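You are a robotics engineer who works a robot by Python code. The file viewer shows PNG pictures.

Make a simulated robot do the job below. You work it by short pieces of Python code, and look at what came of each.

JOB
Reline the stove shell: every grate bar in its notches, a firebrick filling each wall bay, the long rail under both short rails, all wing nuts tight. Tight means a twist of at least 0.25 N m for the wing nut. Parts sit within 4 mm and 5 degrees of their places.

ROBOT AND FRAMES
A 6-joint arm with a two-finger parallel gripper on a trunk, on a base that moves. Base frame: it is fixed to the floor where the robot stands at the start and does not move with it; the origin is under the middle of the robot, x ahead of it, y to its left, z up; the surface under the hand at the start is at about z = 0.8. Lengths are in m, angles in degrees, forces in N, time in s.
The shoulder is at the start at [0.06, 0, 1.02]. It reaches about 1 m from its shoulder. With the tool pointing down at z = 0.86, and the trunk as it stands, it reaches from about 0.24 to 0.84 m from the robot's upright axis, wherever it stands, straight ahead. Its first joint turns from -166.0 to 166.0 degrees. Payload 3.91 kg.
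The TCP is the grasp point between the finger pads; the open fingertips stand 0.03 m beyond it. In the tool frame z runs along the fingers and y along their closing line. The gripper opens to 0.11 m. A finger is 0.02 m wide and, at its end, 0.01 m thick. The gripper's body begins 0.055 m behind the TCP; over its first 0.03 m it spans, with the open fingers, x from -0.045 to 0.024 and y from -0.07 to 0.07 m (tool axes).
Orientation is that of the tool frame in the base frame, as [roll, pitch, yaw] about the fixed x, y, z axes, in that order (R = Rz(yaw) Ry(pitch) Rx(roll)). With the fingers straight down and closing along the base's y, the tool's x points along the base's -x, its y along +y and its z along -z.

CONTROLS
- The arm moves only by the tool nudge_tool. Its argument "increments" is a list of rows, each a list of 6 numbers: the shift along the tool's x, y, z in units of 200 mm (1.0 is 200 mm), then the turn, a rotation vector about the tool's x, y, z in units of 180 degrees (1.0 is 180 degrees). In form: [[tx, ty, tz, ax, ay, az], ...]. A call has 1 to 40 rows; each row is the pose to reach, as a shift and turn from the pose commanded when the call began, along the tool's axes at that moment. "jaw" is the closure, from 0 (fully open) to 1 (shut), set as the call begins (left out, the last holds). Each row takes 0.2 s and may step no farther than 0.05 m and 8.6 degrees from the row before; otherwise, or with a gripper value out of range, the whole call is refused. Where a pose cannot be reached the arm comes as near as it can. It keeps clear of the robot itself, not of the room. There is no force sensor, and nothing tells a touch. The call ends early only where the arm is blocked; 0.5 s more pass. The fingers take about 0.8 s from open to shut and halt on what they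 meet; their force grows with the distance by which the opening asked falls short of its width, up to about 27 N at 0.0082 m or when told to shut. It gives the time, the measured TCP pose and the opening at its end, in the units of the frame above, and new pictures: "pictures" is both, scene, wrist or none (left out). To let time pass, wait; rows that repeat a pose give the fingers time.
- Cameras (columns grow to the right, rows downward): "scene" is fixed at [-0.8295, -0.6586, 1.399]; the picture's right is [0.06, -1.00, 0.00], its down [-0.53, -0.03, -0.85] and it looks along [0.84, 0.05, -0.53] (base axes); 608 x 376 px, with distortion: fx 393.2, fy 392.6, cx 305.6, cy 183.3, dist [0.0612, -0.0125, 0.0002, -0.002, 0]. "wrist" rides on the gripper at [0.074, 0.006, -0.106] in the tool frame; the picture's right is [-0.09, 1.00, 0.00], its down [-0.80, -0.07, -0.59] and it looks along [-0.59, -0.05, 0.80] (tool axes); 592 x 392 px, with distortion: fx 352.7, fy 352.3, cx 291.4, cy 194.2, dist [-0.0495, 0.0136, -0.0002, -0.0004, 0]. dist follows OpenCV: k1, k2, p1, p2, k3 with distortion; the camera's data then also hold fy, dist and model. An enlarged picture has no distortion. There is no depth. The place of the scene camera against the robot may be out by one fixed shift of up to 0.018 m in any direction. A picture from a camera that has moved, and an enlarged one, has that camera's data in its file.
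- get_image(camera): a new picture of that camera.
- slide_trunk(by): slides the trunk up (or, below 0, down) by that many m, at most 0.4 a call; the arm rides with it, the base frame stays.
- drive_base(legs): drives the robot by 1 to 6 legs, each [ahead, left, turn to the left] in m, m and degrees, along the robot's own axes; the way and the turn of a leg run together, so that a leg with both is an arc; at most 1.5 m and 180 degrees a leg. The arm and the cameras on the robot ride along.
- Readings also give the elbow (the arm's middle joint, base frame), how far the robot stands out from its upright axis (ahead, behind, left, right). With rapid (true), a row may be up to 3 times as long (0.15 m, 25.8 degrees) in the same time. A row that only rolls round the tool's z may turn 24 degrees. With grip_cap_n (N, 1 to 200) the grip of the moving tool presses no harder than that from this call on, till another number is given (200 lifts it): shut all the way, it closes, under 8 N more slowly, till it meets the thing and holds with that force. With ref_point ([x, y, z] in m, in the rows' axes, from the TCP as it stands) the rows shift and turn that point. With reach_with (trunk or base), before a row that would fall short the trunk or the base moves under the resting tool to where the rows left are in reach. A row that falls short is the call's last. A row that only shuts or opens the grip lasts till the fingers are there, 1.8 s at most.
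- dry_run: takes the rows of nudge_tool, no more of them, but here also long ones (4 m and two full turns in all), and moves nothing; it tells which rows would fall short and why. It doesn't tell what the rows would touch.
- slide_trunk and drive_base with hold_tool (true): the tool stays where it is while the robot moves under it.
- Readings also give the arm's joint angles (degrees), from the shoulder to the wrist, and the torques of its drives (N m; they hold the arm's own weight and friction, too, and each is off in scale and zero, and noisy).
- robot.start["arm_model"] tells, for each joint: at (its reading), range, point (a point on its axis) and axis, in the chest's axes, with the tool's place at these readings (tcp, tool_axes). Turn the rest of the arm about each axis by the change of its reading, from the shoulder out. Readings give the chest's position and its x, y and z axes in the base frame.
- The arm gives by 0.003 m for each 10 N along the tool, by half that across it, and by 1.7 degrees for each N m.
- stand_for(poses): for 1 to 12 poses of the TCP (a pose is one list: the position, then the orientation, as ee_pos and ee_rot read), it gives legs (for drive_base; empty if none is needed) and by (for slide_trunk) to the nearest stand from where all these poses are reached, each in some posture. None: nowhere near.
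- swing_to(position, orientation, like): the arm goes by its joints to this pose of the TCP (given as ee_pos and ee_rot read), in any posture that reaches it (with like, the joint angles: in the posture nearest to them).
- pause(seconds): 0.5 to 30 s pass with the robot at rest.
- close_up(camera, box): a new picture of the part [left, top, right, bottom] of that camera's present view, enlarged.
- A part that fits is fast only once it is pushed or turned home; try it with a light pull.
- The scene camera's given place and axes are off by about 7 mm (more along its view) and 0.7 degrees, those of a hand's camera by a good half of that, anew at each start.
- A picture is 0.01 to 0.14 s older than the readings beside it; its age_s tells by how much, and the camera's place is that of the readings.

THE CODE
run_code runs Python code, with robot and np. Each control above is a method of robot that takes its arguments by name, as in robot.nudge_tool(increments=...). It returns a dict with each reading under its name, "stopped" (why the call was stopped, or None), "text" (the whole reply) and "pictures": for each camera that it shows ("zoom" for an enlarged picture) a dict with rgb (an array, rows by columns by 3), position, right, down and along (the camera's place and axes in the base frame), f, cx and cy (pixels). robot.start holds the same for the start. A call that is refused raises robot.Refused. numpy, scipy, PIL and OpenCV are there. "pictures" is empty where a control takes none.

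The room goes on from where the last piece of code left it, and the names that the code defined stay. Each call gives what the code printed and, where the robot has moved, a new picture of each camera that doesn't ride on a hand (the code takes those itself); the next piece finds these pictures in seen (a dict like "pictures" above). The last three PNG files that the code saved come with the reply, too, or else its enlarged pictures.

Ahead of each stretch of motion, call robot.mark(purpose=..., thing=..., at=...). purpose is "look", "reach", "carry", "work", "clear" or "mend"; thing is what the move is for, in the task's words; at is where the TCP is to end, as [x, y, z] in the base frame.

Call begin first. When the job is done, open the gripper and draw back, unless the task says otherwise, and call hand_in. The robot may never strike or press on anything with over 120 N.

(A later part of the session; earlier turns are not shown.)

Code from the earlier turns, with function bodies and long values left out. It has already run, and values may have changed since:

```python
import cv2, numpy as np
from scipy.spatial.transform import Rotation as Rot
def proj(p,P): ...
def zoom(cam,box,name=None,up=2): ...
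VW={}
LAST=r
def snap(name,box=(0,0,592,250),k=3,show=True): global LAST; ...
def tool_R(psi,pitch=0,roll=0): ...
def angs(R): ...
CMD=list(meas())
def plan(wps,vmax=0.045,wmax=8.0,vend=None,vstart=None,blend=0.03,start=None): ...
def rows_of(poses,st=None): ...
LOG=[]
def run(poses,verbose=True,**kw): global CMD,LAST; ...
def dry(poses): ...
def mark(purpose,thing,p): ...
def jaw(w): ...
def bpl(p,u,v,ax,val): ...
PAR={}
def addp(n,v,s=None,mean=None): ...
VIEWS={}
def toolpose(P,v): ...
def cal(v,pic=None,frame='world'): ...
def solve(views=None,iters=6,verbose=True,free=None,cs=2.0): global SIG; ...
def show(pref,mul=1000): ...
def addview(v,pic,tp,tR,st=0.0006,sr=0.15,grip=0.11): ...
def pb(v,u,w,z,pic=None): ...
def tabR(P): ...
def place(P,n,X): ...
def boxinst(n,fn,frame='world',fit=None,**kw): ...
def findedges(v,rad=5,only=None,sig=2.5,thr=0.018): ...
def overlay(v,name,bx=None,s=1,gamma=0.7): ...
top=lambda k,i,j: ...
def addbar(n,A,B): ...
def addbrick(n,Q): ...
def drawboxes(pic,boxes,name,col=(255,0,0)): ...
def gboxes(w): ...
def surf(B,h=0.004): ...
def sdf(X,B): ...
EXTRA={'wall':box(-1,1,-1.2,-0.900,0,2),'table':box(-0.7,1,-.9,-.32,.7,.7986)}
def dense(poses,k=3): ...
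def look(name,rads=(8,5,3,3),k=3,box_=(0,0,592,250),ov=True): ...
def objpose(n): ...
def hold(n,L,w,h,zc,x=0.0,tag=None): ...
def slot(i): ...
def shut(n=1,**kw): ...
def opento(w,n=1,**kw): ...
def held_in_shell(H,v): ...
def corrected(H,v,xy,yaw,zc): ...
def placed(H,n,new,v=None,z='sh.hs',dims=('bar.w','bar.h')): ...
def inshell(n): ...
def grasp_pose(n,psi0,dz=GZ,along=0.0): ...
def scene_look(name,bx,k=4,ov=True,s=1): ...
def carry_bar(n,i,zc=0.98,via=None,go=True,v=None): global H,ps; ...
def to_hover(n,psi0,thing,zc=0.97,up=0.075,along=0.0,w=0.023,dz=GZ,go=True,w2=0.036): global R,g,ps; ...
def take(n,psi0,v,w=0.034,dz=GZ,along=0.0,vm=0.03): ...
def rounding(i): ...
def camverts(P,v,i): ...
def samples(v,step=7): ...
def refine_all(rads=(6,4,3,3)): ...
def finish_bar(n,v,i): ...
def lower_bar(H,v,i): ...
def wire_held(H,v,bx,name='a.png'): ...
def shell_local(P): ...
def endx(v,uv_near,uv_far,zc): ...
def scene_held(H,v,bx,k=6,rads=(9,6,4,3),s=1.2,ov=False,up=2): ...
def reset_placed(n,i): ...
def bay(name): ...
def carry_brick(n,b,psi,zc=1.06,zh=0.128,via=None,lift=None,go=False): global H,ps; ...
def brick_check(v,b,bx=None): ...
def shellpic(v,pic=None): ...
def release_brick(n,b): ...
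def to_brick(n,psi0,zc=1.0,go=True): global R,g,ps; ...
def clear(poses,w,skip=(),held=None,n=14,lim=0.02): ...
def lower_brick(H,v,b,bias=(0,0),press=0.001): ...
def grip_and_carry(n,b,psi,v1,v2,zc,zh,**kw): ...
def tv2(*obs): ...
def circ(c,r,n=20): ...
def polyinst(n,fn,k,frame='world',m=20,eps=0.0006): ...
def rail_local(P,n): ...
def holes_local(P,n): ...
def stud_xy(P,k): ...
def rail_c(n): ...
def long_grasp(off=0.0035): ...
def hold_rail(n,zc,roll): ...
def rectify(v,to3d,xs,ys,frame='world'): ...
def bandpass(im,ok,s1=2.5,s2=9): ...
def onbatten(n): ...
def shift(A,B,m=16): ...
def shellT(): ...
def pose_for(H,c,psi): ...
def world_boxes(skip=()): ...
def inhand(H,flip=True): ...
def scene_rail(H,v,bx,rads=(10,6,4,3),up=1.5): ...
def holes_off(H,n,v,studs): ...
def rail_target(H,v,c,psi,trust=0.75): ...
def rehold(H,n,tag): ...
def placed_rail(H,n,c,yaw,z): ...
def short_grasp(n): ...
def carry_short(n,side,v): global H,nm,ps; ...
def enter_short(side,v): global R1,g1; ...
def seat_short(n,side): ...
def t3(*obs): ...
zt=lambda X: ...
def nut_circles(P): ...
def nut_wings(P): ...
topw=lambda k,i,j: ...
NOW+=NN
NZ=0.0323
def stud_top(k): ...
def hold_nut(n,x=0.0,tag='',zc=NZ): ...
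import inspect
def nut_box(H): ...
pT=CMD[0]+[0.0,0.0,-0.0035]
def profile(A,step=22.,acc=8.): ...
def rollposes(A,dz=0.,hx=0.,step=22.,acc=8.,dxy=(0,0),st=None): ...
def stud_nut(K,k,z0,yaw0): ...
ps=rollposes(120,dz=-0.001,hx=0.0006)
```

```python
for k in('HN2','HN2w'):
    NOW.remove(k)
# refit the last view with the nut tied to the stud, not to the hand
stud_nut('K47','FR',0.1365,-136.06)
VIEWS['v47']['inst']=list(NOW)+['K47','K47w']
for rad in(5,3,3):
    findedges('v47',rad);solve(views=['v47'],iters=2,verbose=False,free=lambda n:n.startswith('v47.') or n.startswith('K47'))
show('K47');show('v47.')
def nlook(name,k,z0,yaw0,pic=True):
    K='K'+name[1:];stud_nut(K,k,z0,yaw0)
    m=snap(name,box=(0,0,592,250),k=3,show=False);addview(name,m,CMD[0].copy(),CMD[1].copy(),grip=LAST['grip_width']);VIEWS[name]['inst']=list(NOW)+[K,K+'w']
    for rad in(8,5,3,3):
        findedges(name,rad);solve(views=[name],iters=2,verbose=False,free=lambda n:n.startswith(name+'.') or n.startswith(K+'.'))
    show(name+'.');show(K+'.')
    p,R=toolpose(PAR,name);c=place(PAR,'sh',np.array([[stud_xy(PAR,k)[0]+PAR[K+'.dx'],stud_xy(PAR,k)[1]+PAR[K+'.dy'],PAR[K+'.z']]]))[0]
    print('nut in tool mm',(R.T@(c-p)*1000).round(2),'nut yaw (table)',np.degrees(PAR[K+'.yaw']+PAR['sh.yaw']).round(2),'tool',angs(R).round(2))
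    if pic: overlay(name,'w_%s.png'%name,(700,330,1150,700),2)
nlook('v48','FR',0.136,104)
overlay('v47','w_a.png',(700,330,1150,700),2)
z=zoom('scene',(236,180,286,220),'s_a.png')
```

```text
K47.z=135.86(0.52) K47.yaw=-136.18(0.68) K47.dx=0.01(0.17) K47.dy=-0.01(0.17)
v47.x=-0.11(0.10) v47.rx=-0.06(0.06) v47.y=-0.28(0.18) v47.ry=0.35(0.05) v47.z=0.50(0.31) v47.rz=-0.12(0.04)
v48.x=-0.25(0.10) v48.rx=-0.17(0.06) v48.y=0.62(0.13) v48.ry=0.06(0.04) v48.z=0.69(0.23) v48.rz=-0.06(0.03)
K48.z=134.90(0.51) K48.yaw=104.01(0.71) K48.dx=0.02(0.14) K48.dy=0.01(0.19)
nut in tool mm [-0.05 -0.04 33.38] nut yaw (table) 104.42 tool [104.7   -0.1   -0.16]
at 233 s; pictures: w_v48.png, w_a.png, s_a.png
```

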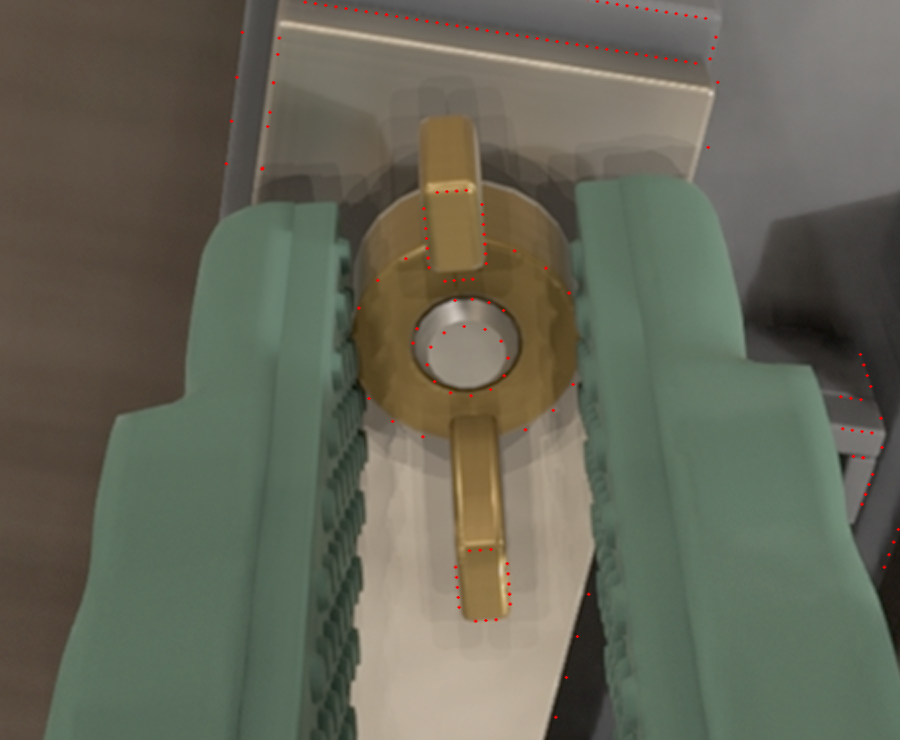

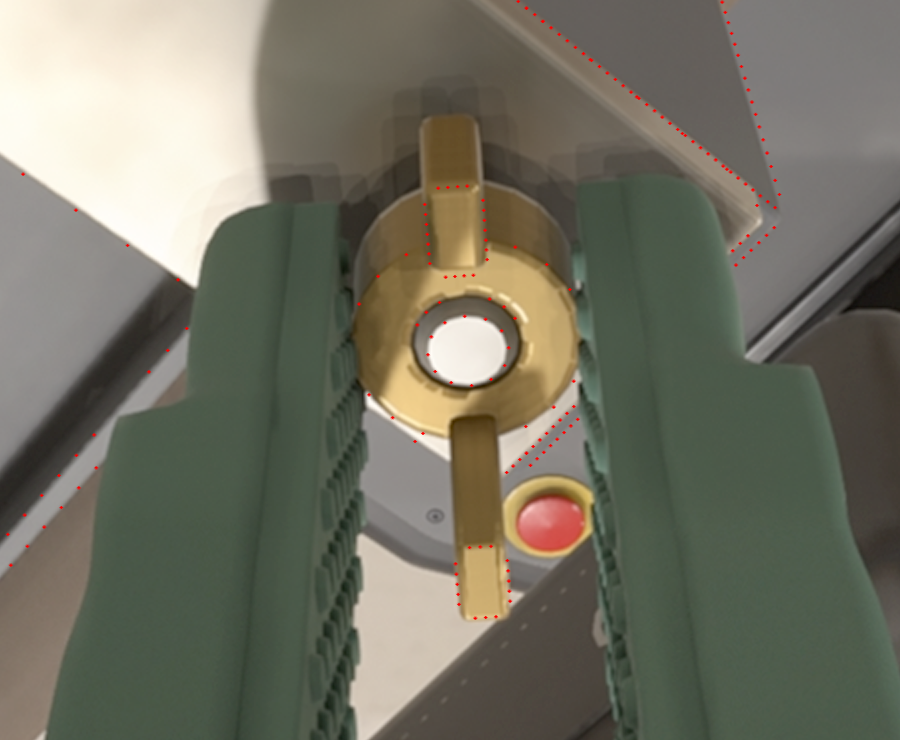

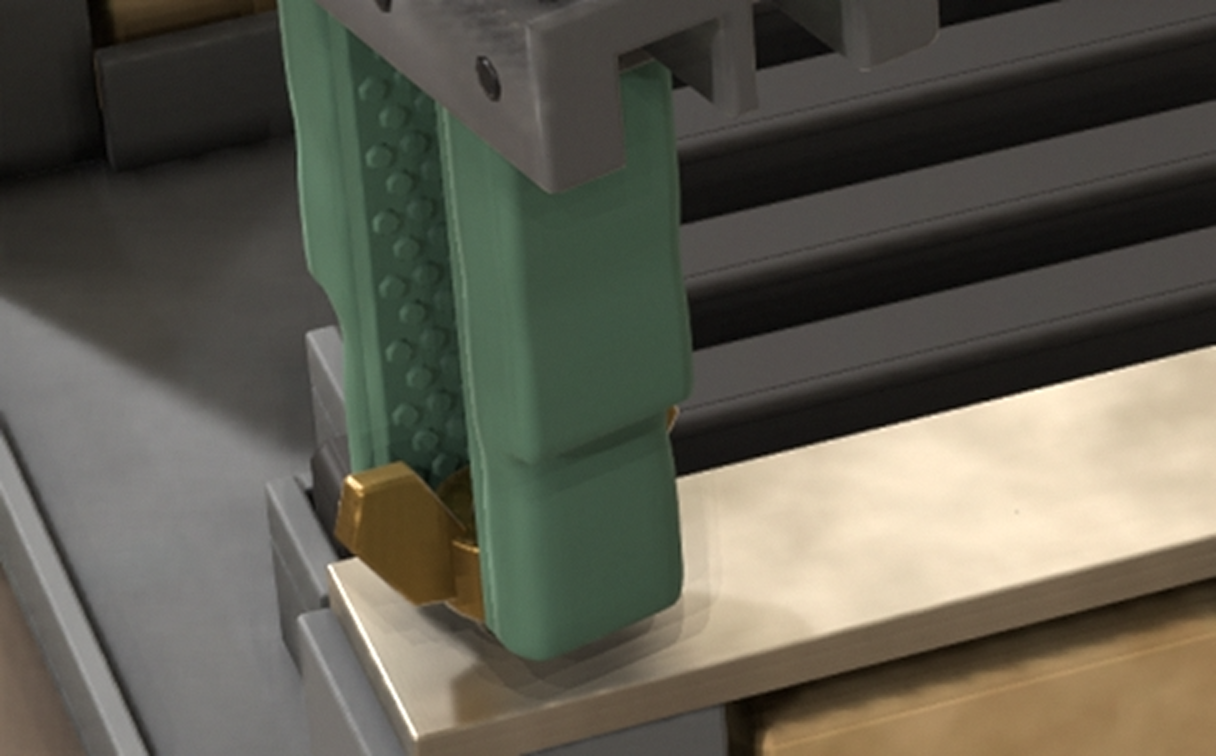

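```python
print(CMD[0],stud_top('FR'))
ps=rollposes(180,dz=-0.0005,hx=0,dxy=(-0.0002,0.0006))
run(ps)
nlook('v49','FR',0.1345,-76)
z=zoom('scene',(236,180,286,220),'s_a.png')
```

```text
[-0.4032 -0.3751  0.966 ] [-0.4034 -0.3746  0.9451]
t 235.1 pos [-0.404  -0.3745  0.968 ] ang [-74.9  -0.1   0. ] err mm [-0.6  0.   2.5] erot [-0.02  0.26  0.35] grip 0.0169 
  q [20.7, 11.3, 0.0, 121.0, -0.1, 47.7, 144.6] tau [-0.48, -7.77, -0.23, -4.35, -0.2, -0.22, 0.08] trunk [-0.435, 0.105]
v49.x=-0.33(0.19) v49.rx=0.13(0.09) v49.y=0.40(0.25) v49.ry=0.12(0.07) v49.z=0.45(0.28) v49.rz=0.14(0.06)
K49.z=135.04(0.54) K49.yaw=-75.12(0.71) K49.dx=-0.07(0.17) K49.dy=0.01(0.19)
nut in tool mm [ 0.65 -0.03 32.5 ] nut yaw (table) -74.71 tool [-75.1   -0.21   0.17]
at 235 s; pictures: scene, w_v49.png, s_a.png
```

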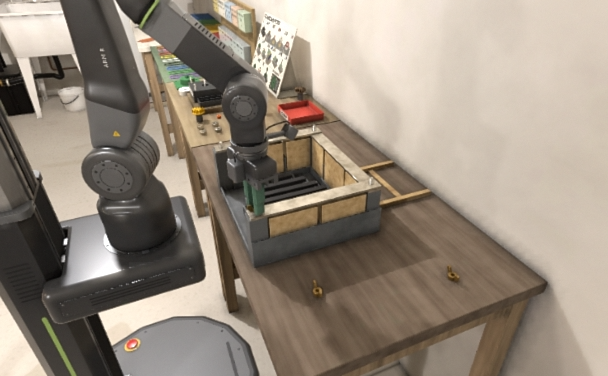

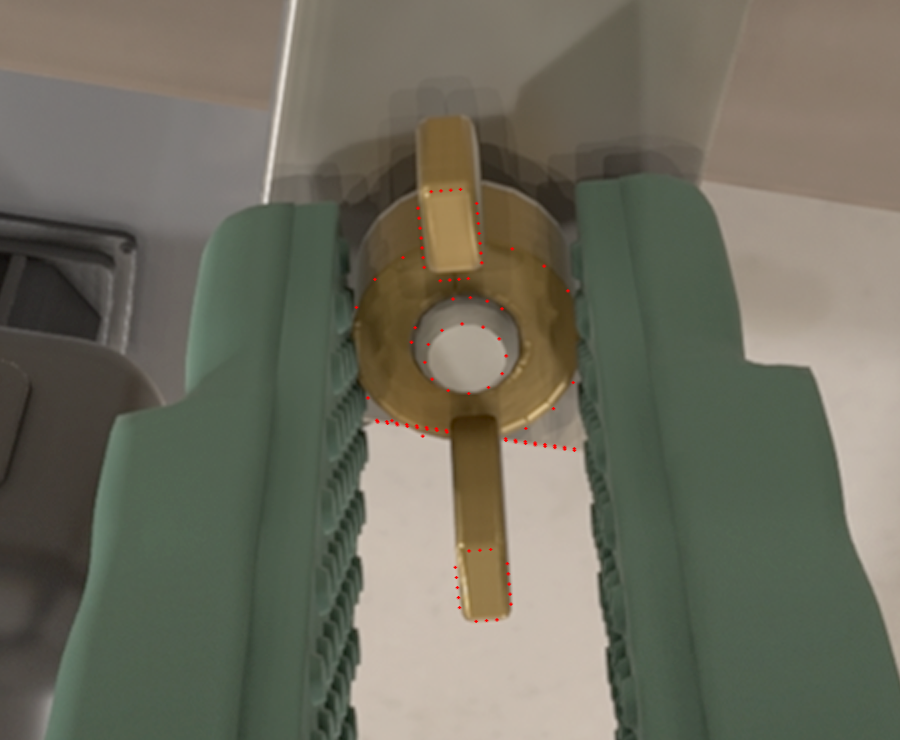

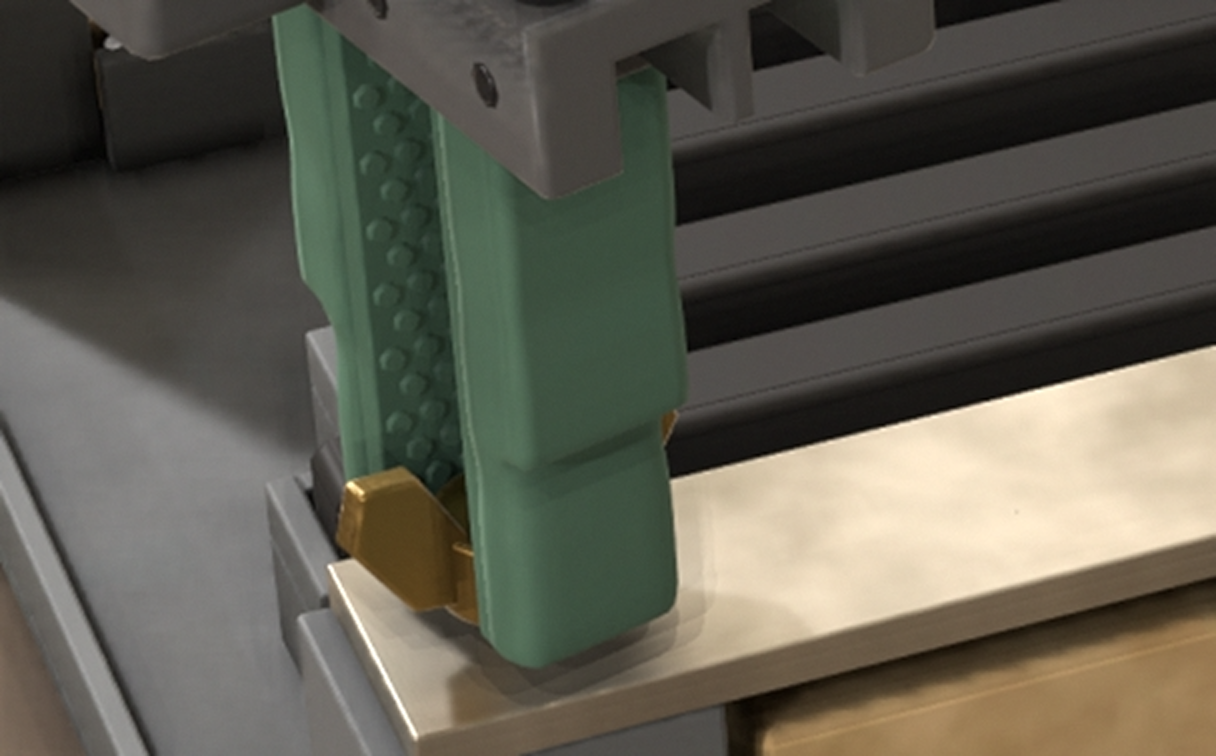

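```python
PITCH=0.00125
def here(): return [(CMD[0].copy(),CMD[1].copy())]
def windback(A=180,dz=0.,dxy=(0,0),**kw): return run(here()+rollposes(-A,dz=dz,dxy=dxy),jaw=jaw(0.052),**kw)
def stroke(A=180,grip=True,step=22.,acc=8.,**kw): return run((here() if grip else [])+rollposes(A,dz=-PITCH*A/360,step=step,acc=acc),jaw=1.0,**kw)
windback(180,dz=0.001)
nlook('v50','FR',0.1346,105)
z=zoom('scene',(236,180,286,220),'s_a.png')
```

```text
t 238.1 pos [-0.4039 -0.376   0.9674] ang [105.    0.3  -0.5] err mm [-0.5 -1.5  0.9] erot [ 0.3  -0.17  0.25] grip 0.0517 
  q [20.7, 11.6, 0.0, 120.8, 0.2, 48.0, -35.4] tau [0.15, -8.35, 0.23, -5.22, -0.73, 0.07, 0.05] trunk [-0.435, 0.105]
v50.x=0.62(0.11) v50.rx=-0.09(0.05) v50.y=0.21(0.12) v50.ry=-0.01(0.04) v50.z=-0.20(0.19) v50.rz=-0.04(0.03)
K50.z=134.08(0.50) K50.yaw=104.20(0.70) K50.dx=0.07(0.14) K50.dy=0.02(0.19)
nut in tool mm [-0.1  -0.73 33.81] nut yaw (table) 104.6 tool [104.71  -0.04  -0.25]
at 238 s; pictures: scene, w_v50.png, s_a.png
```

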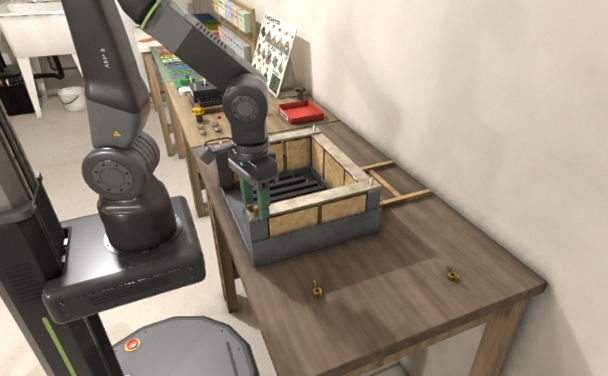

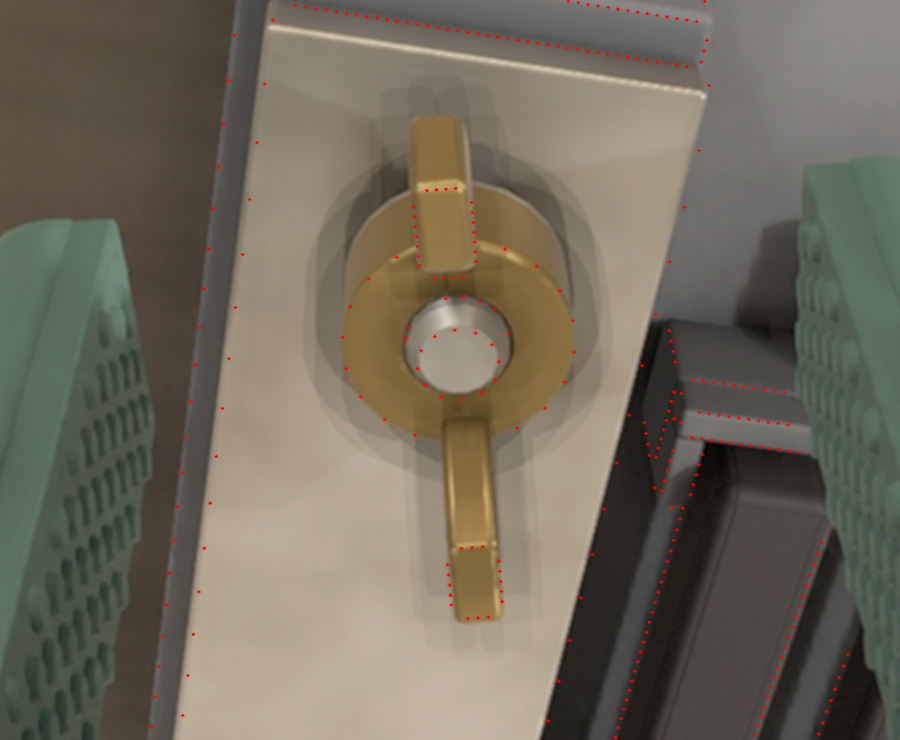

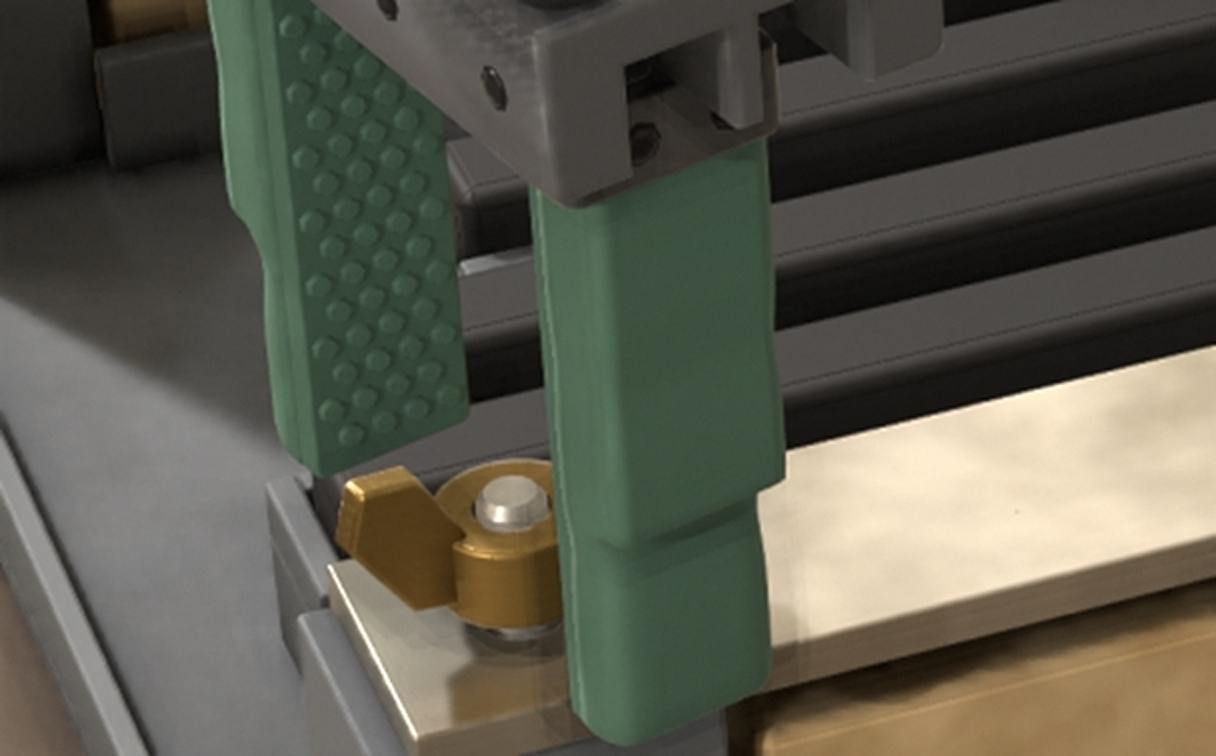

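```python
VN=[50]
def vnext():
    VN[0]+=1;return 'v%d'%VN[0]
def stroke(A=180,grip=True,step=22.,acc=8.,dxy=(0,0),**kw): return run((here() if grip else [])+rollposes(A,dz=-PITCH*A/360,step=step,acc=acc,dxy=dxy),jaw=1.0,**kw)
def ncheck(k,z0,pic=False,slip0=0.):
    v=vnext();K='K'+v[1:];psi=angs(CMD[1])[0]
    nlook(v,k,z0,psi+slip0-np.degrees(PAR['sh.yaw']),pic=pic)
    p,R=toolpose(PAR,v);slip=(np.degrees(PAR[K+'.yaw']+PAR['sh.yaw'])-angs(R)[0]+90)%180-90
    print('==',v,'nut z %.2f slip %.1f tau6 %.2f'%(PAR[K+'.z']*1000,slip,LAST['joint torques'][-1]))
    return PAR[K+'.z'],slip,v
zn=0.1343
for i in range(4):
    if i: windback(180,verbose=False)
    stroke(180,dxy=(-0.0004,0) if i==0 else (0,0))
    zn-=PITCH/2
    zz,slip,v=ncheck('FR',zn,pic=(i==3))
    if abs(slip)>3 or abs(LAST['joint torques'][-1])>0.22: break
z=zoom('scene',(236,180,286,220),'s_a.png')
```

```text
t 241.5 pos [-0.4043 -0.3754  0.9658] ang [-75.3  -0.1   0.1] err mm [-0.4 -0.8 -0.1] erot [ 0.    0.16 -0.05] grip 0.0169 
  q [20.8, 11.5, 0.0, 121.0, 0.0, 47.6, 144.9] tau [-0.83, -8.97, -0.07, -5.93, -0.46, -0.2, -0.03] trunk [-0.435, 0.105]
v51.x=0.07(0.19) v51.rx=0.07(0.09) v51.y=0.01(0.23) v51.ry=0.19(0.06) v51.z=0.03(0.22) v51.rz=-0.12(0.04)
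K51.z=133.92(0.53) K51.yaw=-75.26(0.73) K51.dx=-0.07(0.16) K51.dy=-0.02(0.19)
nut in tool mm [ 0.28 -0.18 33.57] nut yaw (table) -74.86 tool [-75.36  -0.17   0.09]
== v51 nut z 133.92 slip 0.5 tau6 -0.03
t 247.7 pos [-0.4051 -0.375   0.9652] ang [-75.2   0.    0.1] err mm [-1.3 -0.5 -0.1] erot [-0.09  0.14  0.05] grip 0.017 
  q [20.8, 11.6, 0.0, 121.1, 0.0, 47.4, 144.8] tau [-0.24, -8.13, 0.53, -5.92, -0.25, 0.0, 0.08] trunk [-0.435, 0.105]
v52.x=0.15(0.19) v52.rx=-0.01(0.09) v52.y=-0.33(0.23) v52.ry=0.20(0.06) v52.z=0.04(0.23) v52.rz=0.04(0.04)
K52.z=133.26(0.54) K52.yaw=-75.26(0.73) K52.dx=-0.09(0.16) K52.dy=-0.02(0.19)
nut in tool mm [-0.12 -0.18 33.62] nut yaw (table) -74.85 tool [-75.21  -0.1    0.06]
== v52 nut z 133.26 slip 0.4 tau6 0.08
t 254.7 pos [-0.4051 -0.3753  0.9649] ang [-75.1   0.1   0. ] err mm [-1.3 -0.8  0.3] erot [-0.21  0.21  0.15] grip 0.0171 
  q [20.9, 11.6, 0.0, 121.1, 0.2, 47.3, 144.6] tau [0.62, -8.37, 0.13, -4.07, -0.73, 0.33, 0.09] trunk [-0.435, 0.105]
v53.x=0.26(0.18) v53.rx=-0.07(0.09) v53.y=-0.61(0.23) v53.ry=0.12(0.06) v53.z=0.24(0.23) v53.rz=-0.08(0.04)
K53.z=132.50(0.53) K53.yaw=-74.66(0.71) K53.dx=-0.06(0.16) K53.dy=-0.02(0.19)
nut in tool mm [-0.46 -0.14 33.96] nut yaw (table) -74.25 tool [-75.33  -0.02   0.12]
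== v53 nut z 132.50 slip 1.1 tau6 0.09
t 260.8 pos [-0.4048 -0.3742  0.9655] ang [-75.5   0.1   0.3] err mm [-1.   0.3  1.5] erot [-0.14 -0.08 -0.25] grip 0.0169 
  q [20.9, 11.7, 0.0, 121.1, 0.2, 47.3, 144.9] tau [-0.77, -8.57, 0.16, -5.21, -0.37, -0.26, -0.05] trunk [-0.435, 0.105]
v54.x=0.17(0.18) v54.rx=0.02(0.09) v54.y=-0.23(0.23) v54.ry=0.13(0.06) v54.z=0.54(0.22) v54.rz=0.02(0.04)
K54.z=132.07(0.52) K54.yaw=-74.12(0.70) K54.dx=-0.06(0.16) K54.dy=-0.02(0.19)
nut in tool mm [-0.01 -0.12 34.07] nut yaw (table) -73.72 tool [-75.22  -0.11   0.14]
== v54 nut z 132.07 slip 1.5 tau6 -0.05
at 261 s; pictures: scene, w_v54.png, s_a.png
```

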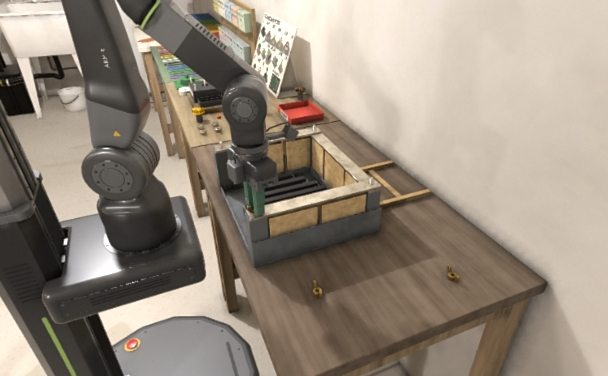

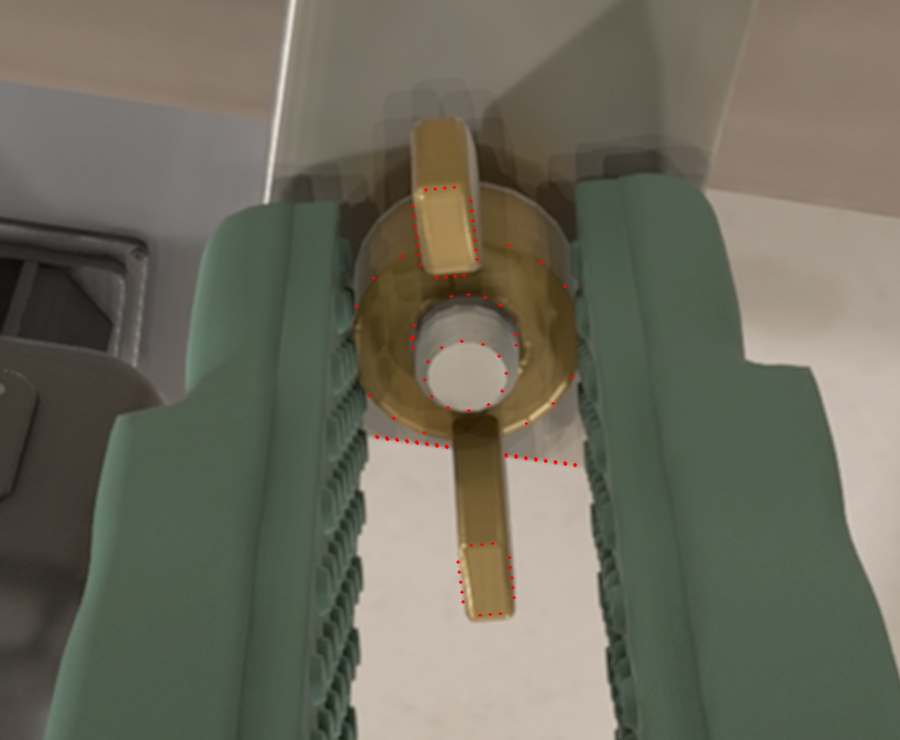

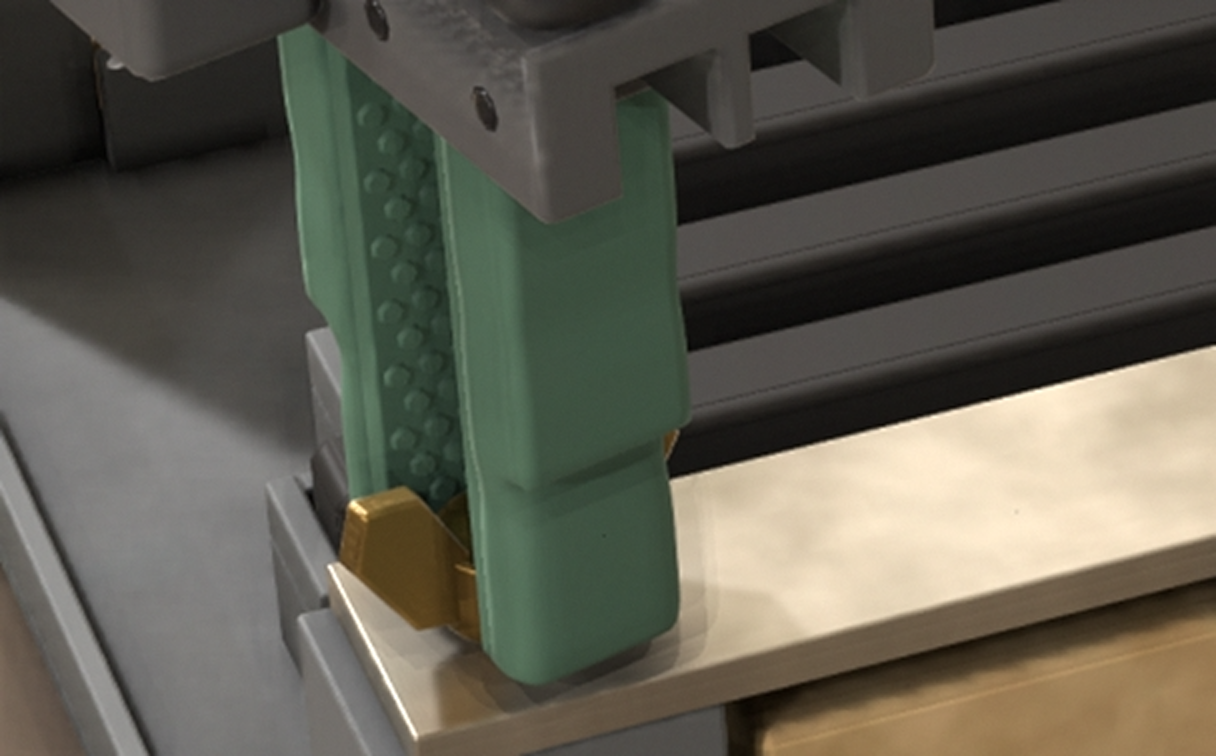

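```python
TOT={'FR':1020}
windback(180,verbose=False);stroke(180);TOT['FR']+=180;zn=0.13145
zz,slip,v=ncheck('FR',zn)
seated=abs(slip)>4 or abs(LAST['joint torques'][-1])>0.22
while not seated and TOT['FR']<1600:
    windback(180,verbose=False)
    for j in range(4):
        stroke(45,grip=(j==0),step=15,acc=8);TOT['FR']+=45;zn-=PITCH/8
        s0=slip;zz,slip,v=ncheck('FR',zn,slip0=slip);print('total',TOT['FR'])
        if slip-s0>1.5 or abs(LAST['joint torques'][-1])>0.2: seated=True;break
overlay(v,'w_a.png',(700,330,1150,700),2)
z=zoom('scene',(236,180,286,220),'s_a.png')
```

```text
t 267.2 pos [-0.405  -0.3744  0.9645] ang [-75.2   0.    0.2] err mm [-1.2  0.1  1.1] erot [-0.07  0.04  0.05] grip 0.0171 
  q [20.8, 11.8, 0.0, 121.2, 0.0, 47.2, 144.8] tau [-1.01, -8.04, 0.09, -5.48, -0.29, -0.12, 0.11] trunk [-0.435, 0.105]
v55.x=-0.02(0.18) v55.rx=0.09(0.09) v55.y=-0.01(0.23) v55.ry=0.13(0.06) v55.z=0.32(0.23) v55.rz=-0.00(0.04)
K55.z=131.50(0.54) K55.yaw=-74.35(0.80) K55.dx=-0.04(0.16) K55.dy=-0.02(0.19)
nut in tool mm [ 0.29 -0.26 33.79] nut yaw (table) -73.94 tool [-75.25  -0.18   0.15]
== v55 nut z 131.50 slip 1.3 tau6 0.11
t 272.3 pos [-0.404  -0.3753  0.9638] ang [59.8  0.2 -0.1] err mm [-0.2 -0.8  0.6] erot [0.   0.05 0.05] grip 0.0172 
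  q [21.0, 12.0, 0.0, 121.1, 0.2, 47.2, 9.5] tau [0.35, -8.71, 0.19, -6.44, -0.98, -0.17, 0.06] trunk [-0.435, 0.105]
v56.x=0.22(0.14) v56.rx=-0.00(0.04) v56.y=-0.31(0.09) v56.ry=0.01(0.05) v56.z=-0.42(0.18) v56.rz=-0.02(0.03)
K56.z=131.86(0.50) K56.yaw=60.36(0.70) K56.dx=0.02(0.16) K56.dy=-0.02(0.18)
nut in tool mm [ 0.17 -0.   32.53] nut yaw (table) 60.77 tool [59.73  0.21 -0.13]
== v56 nut z 131.86 slip 1.0 tau6 0.06
total 1245
t 273.5 pos [-0.4039 -0.3752  0.9637] ang [14.7 -0.1  0.2] err mm [-0.  -0.7  0.6] erot [ 0.05  0.38 -0.05] grip 0.0172 
  q [20.6, 11.9, 0.0, 121.3, -0.2, 46.9, 55.2] tau [-0.84, -9.58, 0.23, -5.99, -0.51, -0.23, 0.04] trunk [-0.435, 0.105]
v57.x=-0.04(0.20) v57.rx=-0.11(0.07) v57.y=-0.23(0.11) v57.ry=0.20(0.08) v57.z=-1.01(0.31) v57.rz=-0.17(0.05)
K57.z=131.61(0.53) K57.yaw=15.25(0.71) K57.dx=0.02(0.19) K57.dy=-0.08(0.14)
nut in tool mm [ 0.45  0.05 32.03] nut yaw (table) 15.66 tool [14.58  0.04 -0.01]
== v57 nut z 131.61 slip 1.1 tau6 0.04
total 1290
t 274.6 pos [-0.4038 -0.3751  0.9635] ang [-29.9  -0.1   0.1] err mm [ 0.  -0.6  0.6] erot [0.02 0.27 0.35] grip 0.0172 
  q [20.9, 12.0, 0.0, 121.3, 0.0, 46.8, 99.5] tau [0.48, -8.46, 0.03, -5.2, -0.89, -0.35, 0.04] trunk [-0.435, 0.105]
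v58.x=0.46(0.18) v58.rx=-0.20(0.08) v58.y=-0.14(0.19) v58.ry=0.17(0.07) v58.z=-0.50(0.36) v58.rz=0.06(0.07)
K58.z=130.89(0.54) K58.yaw=-29.26(0.73) K58.dx=-0.03(0.18) K58.dy=-0.08(0.16)
nut in tool mm [-0.12  0.05 33.11] nut yaw (table) -28.85 tool [-30.19   0.1   -0.04]
== v58 nut z 130.89 slip 1.3 tau6 0.04
total 1335
t 275.7 pos [-0.4038 -0.3751  0.9634] ang [-75.1  -0.1   0.2] err mm [ 0.  -0.6  0.6] erot [0.03 0.06 0.15] grip 0.0172 
  q [20.7, 12.0, 0.0, 121.3, 0.0, 46.8, 144.9] tau [-0.96, -8.6, -0.09, -5.4, -0.29, -0.32, 0.05] trunk [-0.435, 0.105]
v59.x=0.15(0.19) v59.rx=0.04(0.09) v59.y=-0.39(0.23) v59.ry=0.21(0.06) v59.z=-0.27(0.22) v59.rz=0.09(0.04)
K59.z=130.67(0.54) K59.yaw=-73.24(0.74) K59.dx=-0.10(0.16) K59.dy=-0.03(0.19)
nut in tool mm [-0.14 -0.18 33.41] nut yaw (table) -72.84 tool [-75.16  -0.15   0.06]
== v59 nut z 130.67 slip 2.3 tau6 0.05
total 1380
t 281.3 pos [-0.404  -0.3753  0.9633] ang [59.7  0.4 -0.2] err mm [-0.2 -0.8  0.7] erot [ 0.13 -0.14 -0.05] grip 0.0169 
  q [20.9, 12.1, 0.0, 121.1, 0.3, 47.2, 9.7] tau [-0.99, -8.97, 0.05, -5.63, -0.37, -0.25, 0.03] trunk [-0.435, 0.105]
v60.x=0.17(0.14) v60.rx=0.08(0.04) v60.y=-0.35(0.09) v60.ry=-0.06(0.05) v60.z=-0.26(0.18) v60.rz=-0.22(0.03)
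K60.z=131.27(0.50) K60.yaw=60.75(0.71) K60.dx=0.01(0.16) K60.dy=-0.02(0.18)
nut in tool mm [ 0.16  0.   32.66] nut yaw (table) 61.15 tool [59.54  0.31 -0.15]
== v60 nut z 131.27 slip 1.6 tau6 0.03
total 1425
t 282.7 pos [-0.4043 -0.3755  0.9626] ang [14.8  0.1  0.1] err mm [-0.5 -1.   0.2] erot [0.   0.16 0.05] grip 0.0159 
  q [20.8, 12.1, 0.0, 121.2, 0.0, 46.9, 54.7] tau [-0.82, -7.85, -0.1, -5.75, -0.19, -0.13, 0.14] trunk [-0.435, 0.105]
v61.x=-0.25(0.20) v61.rx=-0.12(0.07) v61.y=-0.34(0.11) v61.ry=0.13(0.08) v61.z=-0.88(0.31) v61.rz=-0.09(0.05)
K61.z=130.91(0.62) K61.yaw=12.50(1.39) K61.dx=-0.01(0.20) K61.dy=-0.01(0.18)
nut in tool mm [ 0.63 -0.08 32.24] nut yaw (table) 12.9 tool [14.67  0.1  -0.03]
== v61 nut z 130.91 slip -1.8 tau6 0.14
total 1470
t 283.8 pos [-0.404  -0.3754  0.9626] ang [-28.8   0.1   0.2] err mm [-0.2 -0.8  0.3] erot [0.   0.05 1.45] grip 0.0173 
  q [21.0, 12.1, 0.0, 121.2, 0.2, 46.9, 98.1] tau [1.21, -8.09, 0.08, -5.43, -0.12, -0.24, 0.86] trunk [-0.435, 0.105]
v62.x=0.25(0.21) v62.rx=0.07(0.09) v62.y=-0.05(0.21) v62.ry=0.03(0.09) v62.z=-0.38(0.41) v62.rz=0.11(0.10)
K62.z=130.06(0.65) K62.yaw=-33.37(1.67) K62.dx=0.02(0.19) K62.dy=0.03(0.18)
nut in tool mm [ 0.11  0.07 33.44] nut yaw (table) -32.97 tool [-30.13   0.08   0.26]
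== v62 nut z 130.06 slip -2.8 tau6 0.86
total 1515
at 284 s; pictures: scene, w_a.png, s_a.png
```

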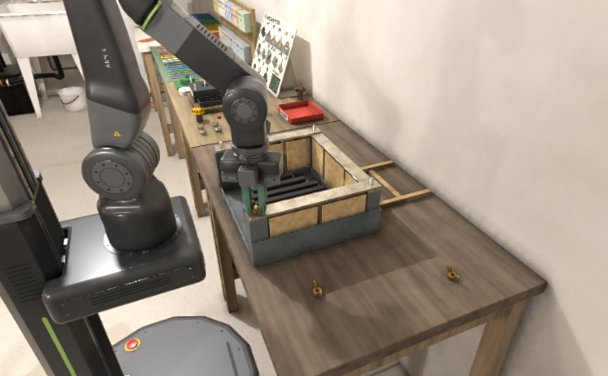

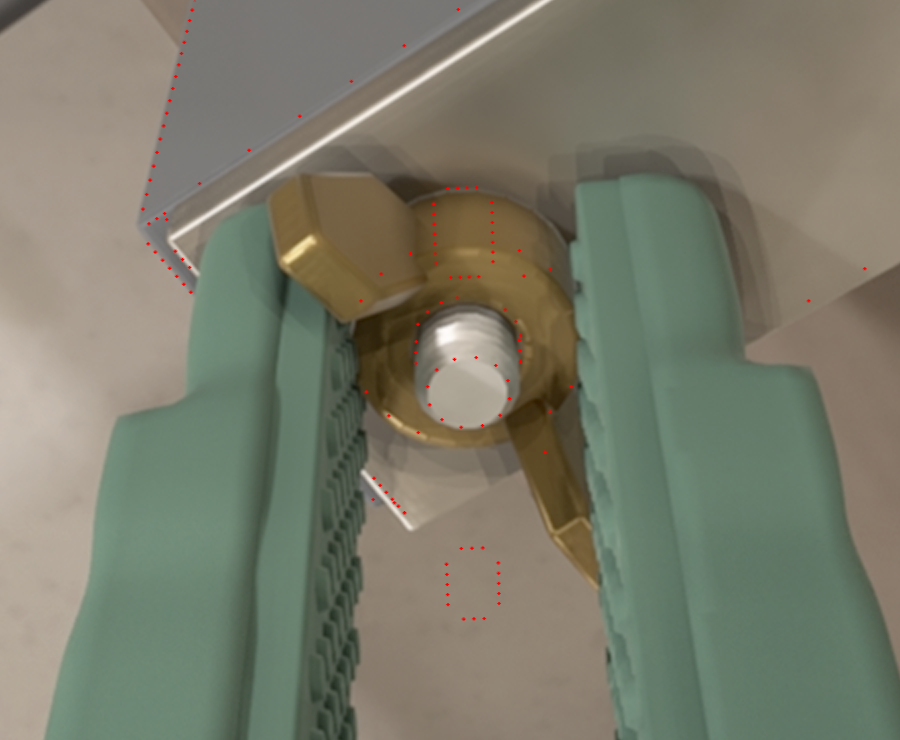

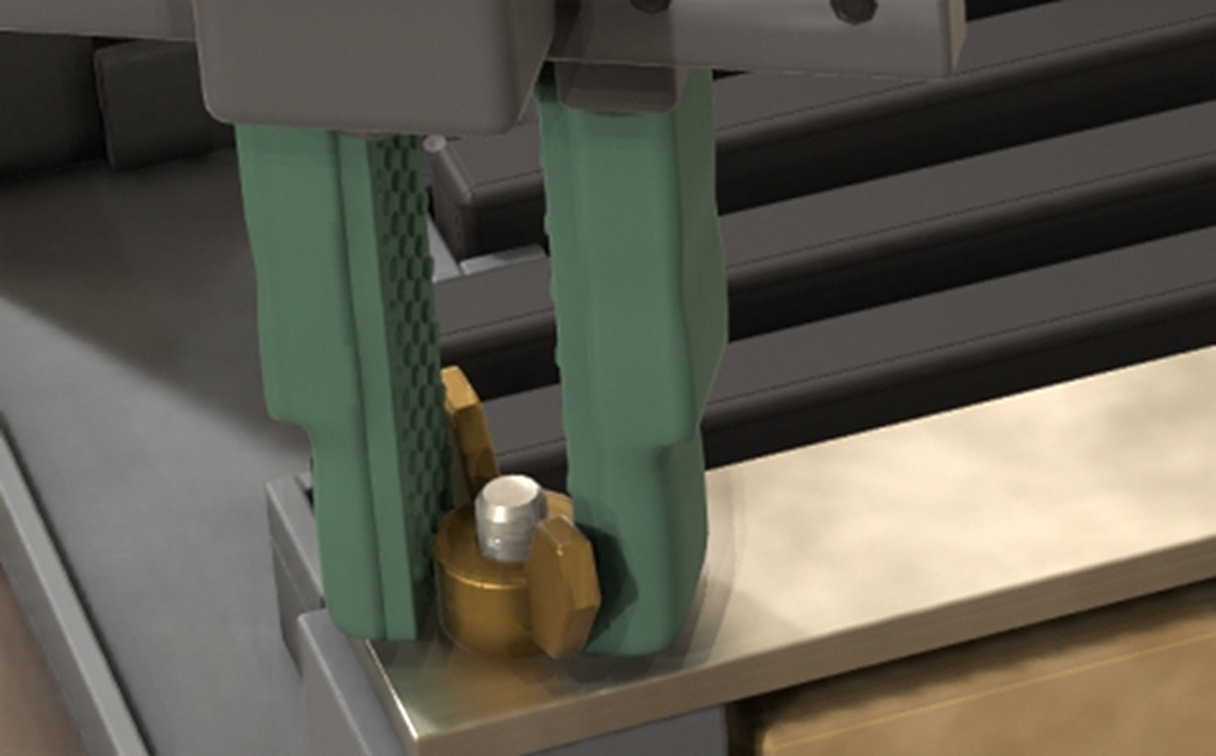

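```python
def wing_scan(v,K,lo=-10,hi=45):
    """yaw of the wings against the tool, by the colour of the wing tops"""
    m=VW[v];img=m['rgb'].astype(np.float32)
    return img
overlay('v60','w_a.png',(700,330,1150,700),2)
overlay('v61','w_b.png',(700,330,1150,700),2)
for l in LOG[-6:]: print(l[7],l[6],l[5],np.degrees(Rot.from_matrix(l[3]@l[1].T).as_rotvec()).round(2))
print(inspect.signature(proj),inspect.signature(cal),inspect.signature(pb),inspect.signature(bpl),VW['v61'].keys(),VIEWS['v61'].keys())
```

```text
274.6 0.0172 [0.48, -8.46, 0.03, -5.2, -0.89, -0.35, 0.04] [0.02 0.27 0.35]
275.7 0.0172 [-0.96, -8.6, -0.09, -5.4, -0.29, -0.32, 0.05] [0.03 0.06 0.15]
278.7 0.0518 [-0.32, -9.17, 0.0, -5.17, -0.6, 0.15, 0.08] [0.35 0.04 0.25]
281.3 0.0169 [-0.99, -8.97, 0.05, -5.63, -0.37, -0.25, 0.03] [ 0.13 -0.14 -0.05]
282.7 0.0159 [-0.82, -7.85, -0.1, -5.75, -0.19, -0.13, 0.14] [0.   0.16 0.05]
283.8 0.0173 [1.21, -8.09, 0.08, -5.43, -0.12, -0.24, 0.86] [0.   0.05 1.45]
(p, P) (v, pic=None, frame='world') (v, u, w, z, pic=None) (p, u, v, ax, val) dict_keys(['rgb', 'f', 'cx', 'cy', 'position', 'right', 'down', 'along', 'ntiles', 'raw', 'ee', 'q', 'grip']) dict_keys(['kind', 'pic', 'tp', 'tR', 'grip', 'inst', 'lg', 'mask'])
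at 284 s; pictures: w_a.png, w_b.png
```

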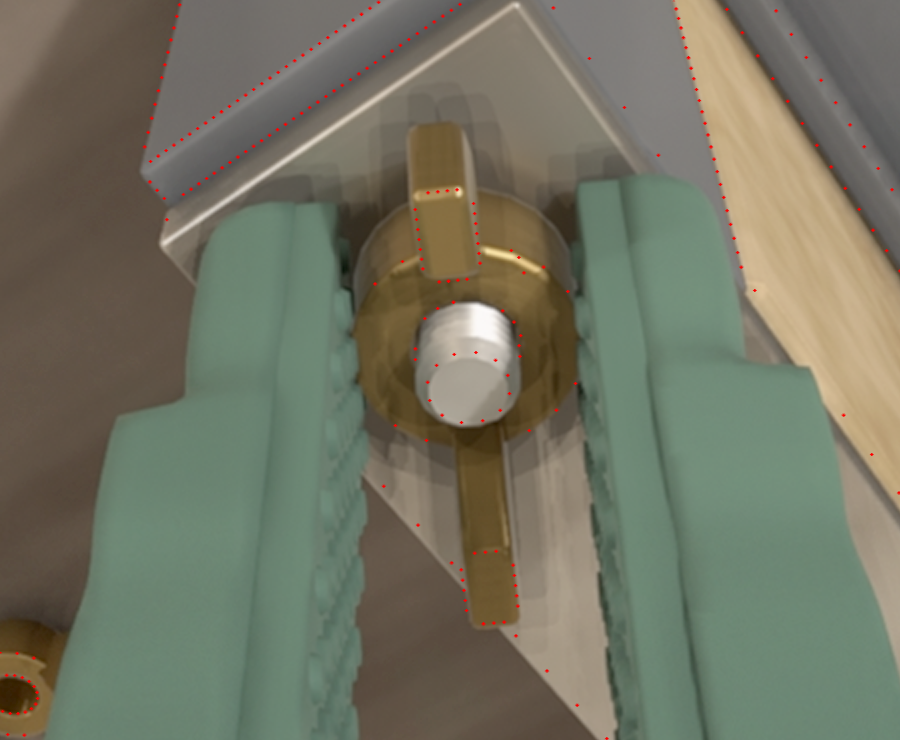

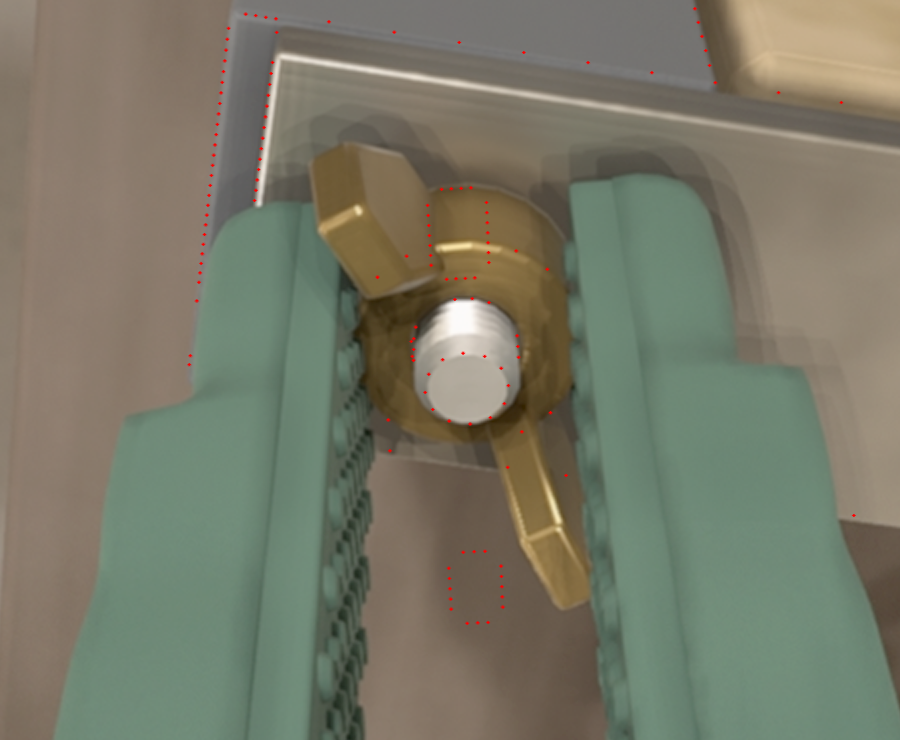

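```python
from scipy.ndimage import map_coordinates,gaussian_filter
def wing_scan(v,k,z,lo=-10,hi=55,out=False):
    pic=cal(v);img=VIEWS[v]['pic']['rgb'].astype(np.float32)
    lg=np.log(gaussian_filter(img,(1.2,1.2,0))+8)
    psi=angs(toolpose(PAR,v)[1])[0];best=[]
    t=np.linspace(0.1,0.9,9)[:,None]
    # outline of a wing: top face and the outer bevel, both flanks
    prof=[(.0118,.0202),(.0187,.0202),(.0211,.0135)]
    for dzz in(-.001,-.0005,0,.0005,.001):
      for s in np.arange(lo,hi,0.5):
        Rz=Rot.from_euler('z',np.radians(psi+s)-PAR['sh.yaw']).as_matrix();sc=0;n=0
        for sg in(-1,1):
            segs=[((.0118,y,.0202),(.0187,y,.0202)) for y in(-.002,.002)]+[((r,-.002,.0202),(r,.002,.0202)) for r in(.0118,.0187)]
            for a,b in segs:
                X=(np.array(a)*(1-t)+np.array(b)*t)*[sg,1,1]
                u=proj(pic,place(PAR,'sh',X@Rz.T+[*stud_xy(PAR,k),z+dzz]))
                d=u[-1]-u[0];nn=np.array([-d[1],d[0]])/np.linalg.norm(d)
                g=np.array([map_coordinates(lg[...,c],(u+1.5*nn).T[::-1],order=1)-map_coordinates(lg[...,c],(u-1.5*nn).T[::-1],order=1) for c in range(3)])
                sc+=np.sqrt(np.linalg.norm(g.mean(1)))*(1.5 if a[1]==b[1] else 1)
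        best.append((sc,s,dzz))
    best.sort(reverse=True)
    return best[0][1]
import time
for v,z in(('v59',.1307),('v60',.1307),('v61',.1305),('v62',.1304)):
    t0=time.time();print(v,wing_scan(v,'FR',z),time.time()-t0)
for psi0 in(0,180):
    pG,RG=grasp_pose('N1',psi0,NZ);print(pG,angs(RG));clear([(pG,RG)],0.028,skip=('N1','N1w'))
print(EXTRA.keys() if hasattr(EXTRA,'keys') else EXTRA)
```

```text
v59 2.5 3.8222062587738037
v60 2.5 2.938915729522705
v61 23.5 2.390251636505127
v62 34.5 2.6277015209198
[-0.546  -0.4509  0.8309] [-1.8046  0.      0.    ]
clear(1): fing/table 2.3@0, camera/T1 13.7@0
[-0.546  -0.4509  0.8309] [178.1954   0.       0.    ]
clear(1): fing/table 2.3@0
dict_keys(['wall', 'table', 'bat1', 'bat2'])
at 284 s; pictures: none, as the robot has not moved
```

```python
zb=zoom('scene',(236,180,286,220))
NUTS={'FR':(0.1304,4.4)}
def nut_fixed(k,z,yaw):
    K='F'+k;stud_nut(K,k,z,yaw-np.degrees(PAR['sh.yaw']));NOW.extend([K,K+'w'])
nut_fixed('FR',0.1304,4.4)
p0=CMD[0].copy();psi0=angs(CMD[1])[0]
pG,RG=grasp_pose('N1',180,NZ)
wps=[(p0+[0,0,0.035],tool_R(psi0),0.02),(np.array([p0[0]-0.07,p0[1]-0.04,1.0]),tool_R(60)),(np.array([pG[0],pG[1],0.95]),tool_R(150)),(pG+[0,0,0.05],RG)]
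ps=plan(wps,wmax=14,blend=0.02)
print(len(ps));c=clear(dense(ps),0.028,skip=('FFR','FFRw'));clear(dense(ps)[12:],0.028);dry(ps)
print([round(float(angs(R)[0])) for p,R in ps],[round(float(p[2]),3) for p,R in ps])
```

```text
19
clear(57): fing/T1 8.4@0, fing/SFR 8.4@2, fing/shell 14.2@0
clear(45): fing/FFRw 19.1@0
would fall short: row 16, 17, 18, 19 (row 16: joint 6 at its end (1 is at the shoulder); short by 0.004 m and 87.0 degrees; another posture of the arm reaches the last pose; with reach_with the robot looks for a place from which the rows are in reach)
[-30, -28, -19, -6, 7, 20, 34, 47, 60, 74, 87, 101, 114, 127, 141, 154, 167, 175, 178] [0.977, 0.995, 0.998, 0.998, 0.998, 0.999, 0.999, 1.0, 0.999, 0.992, 0.985, 0.977, 0.97, 0.963, 0.955, 0.94, 0.909, 0.89, 0.881]
at 284 s; pictures: scene, 1162_zoom.png
```

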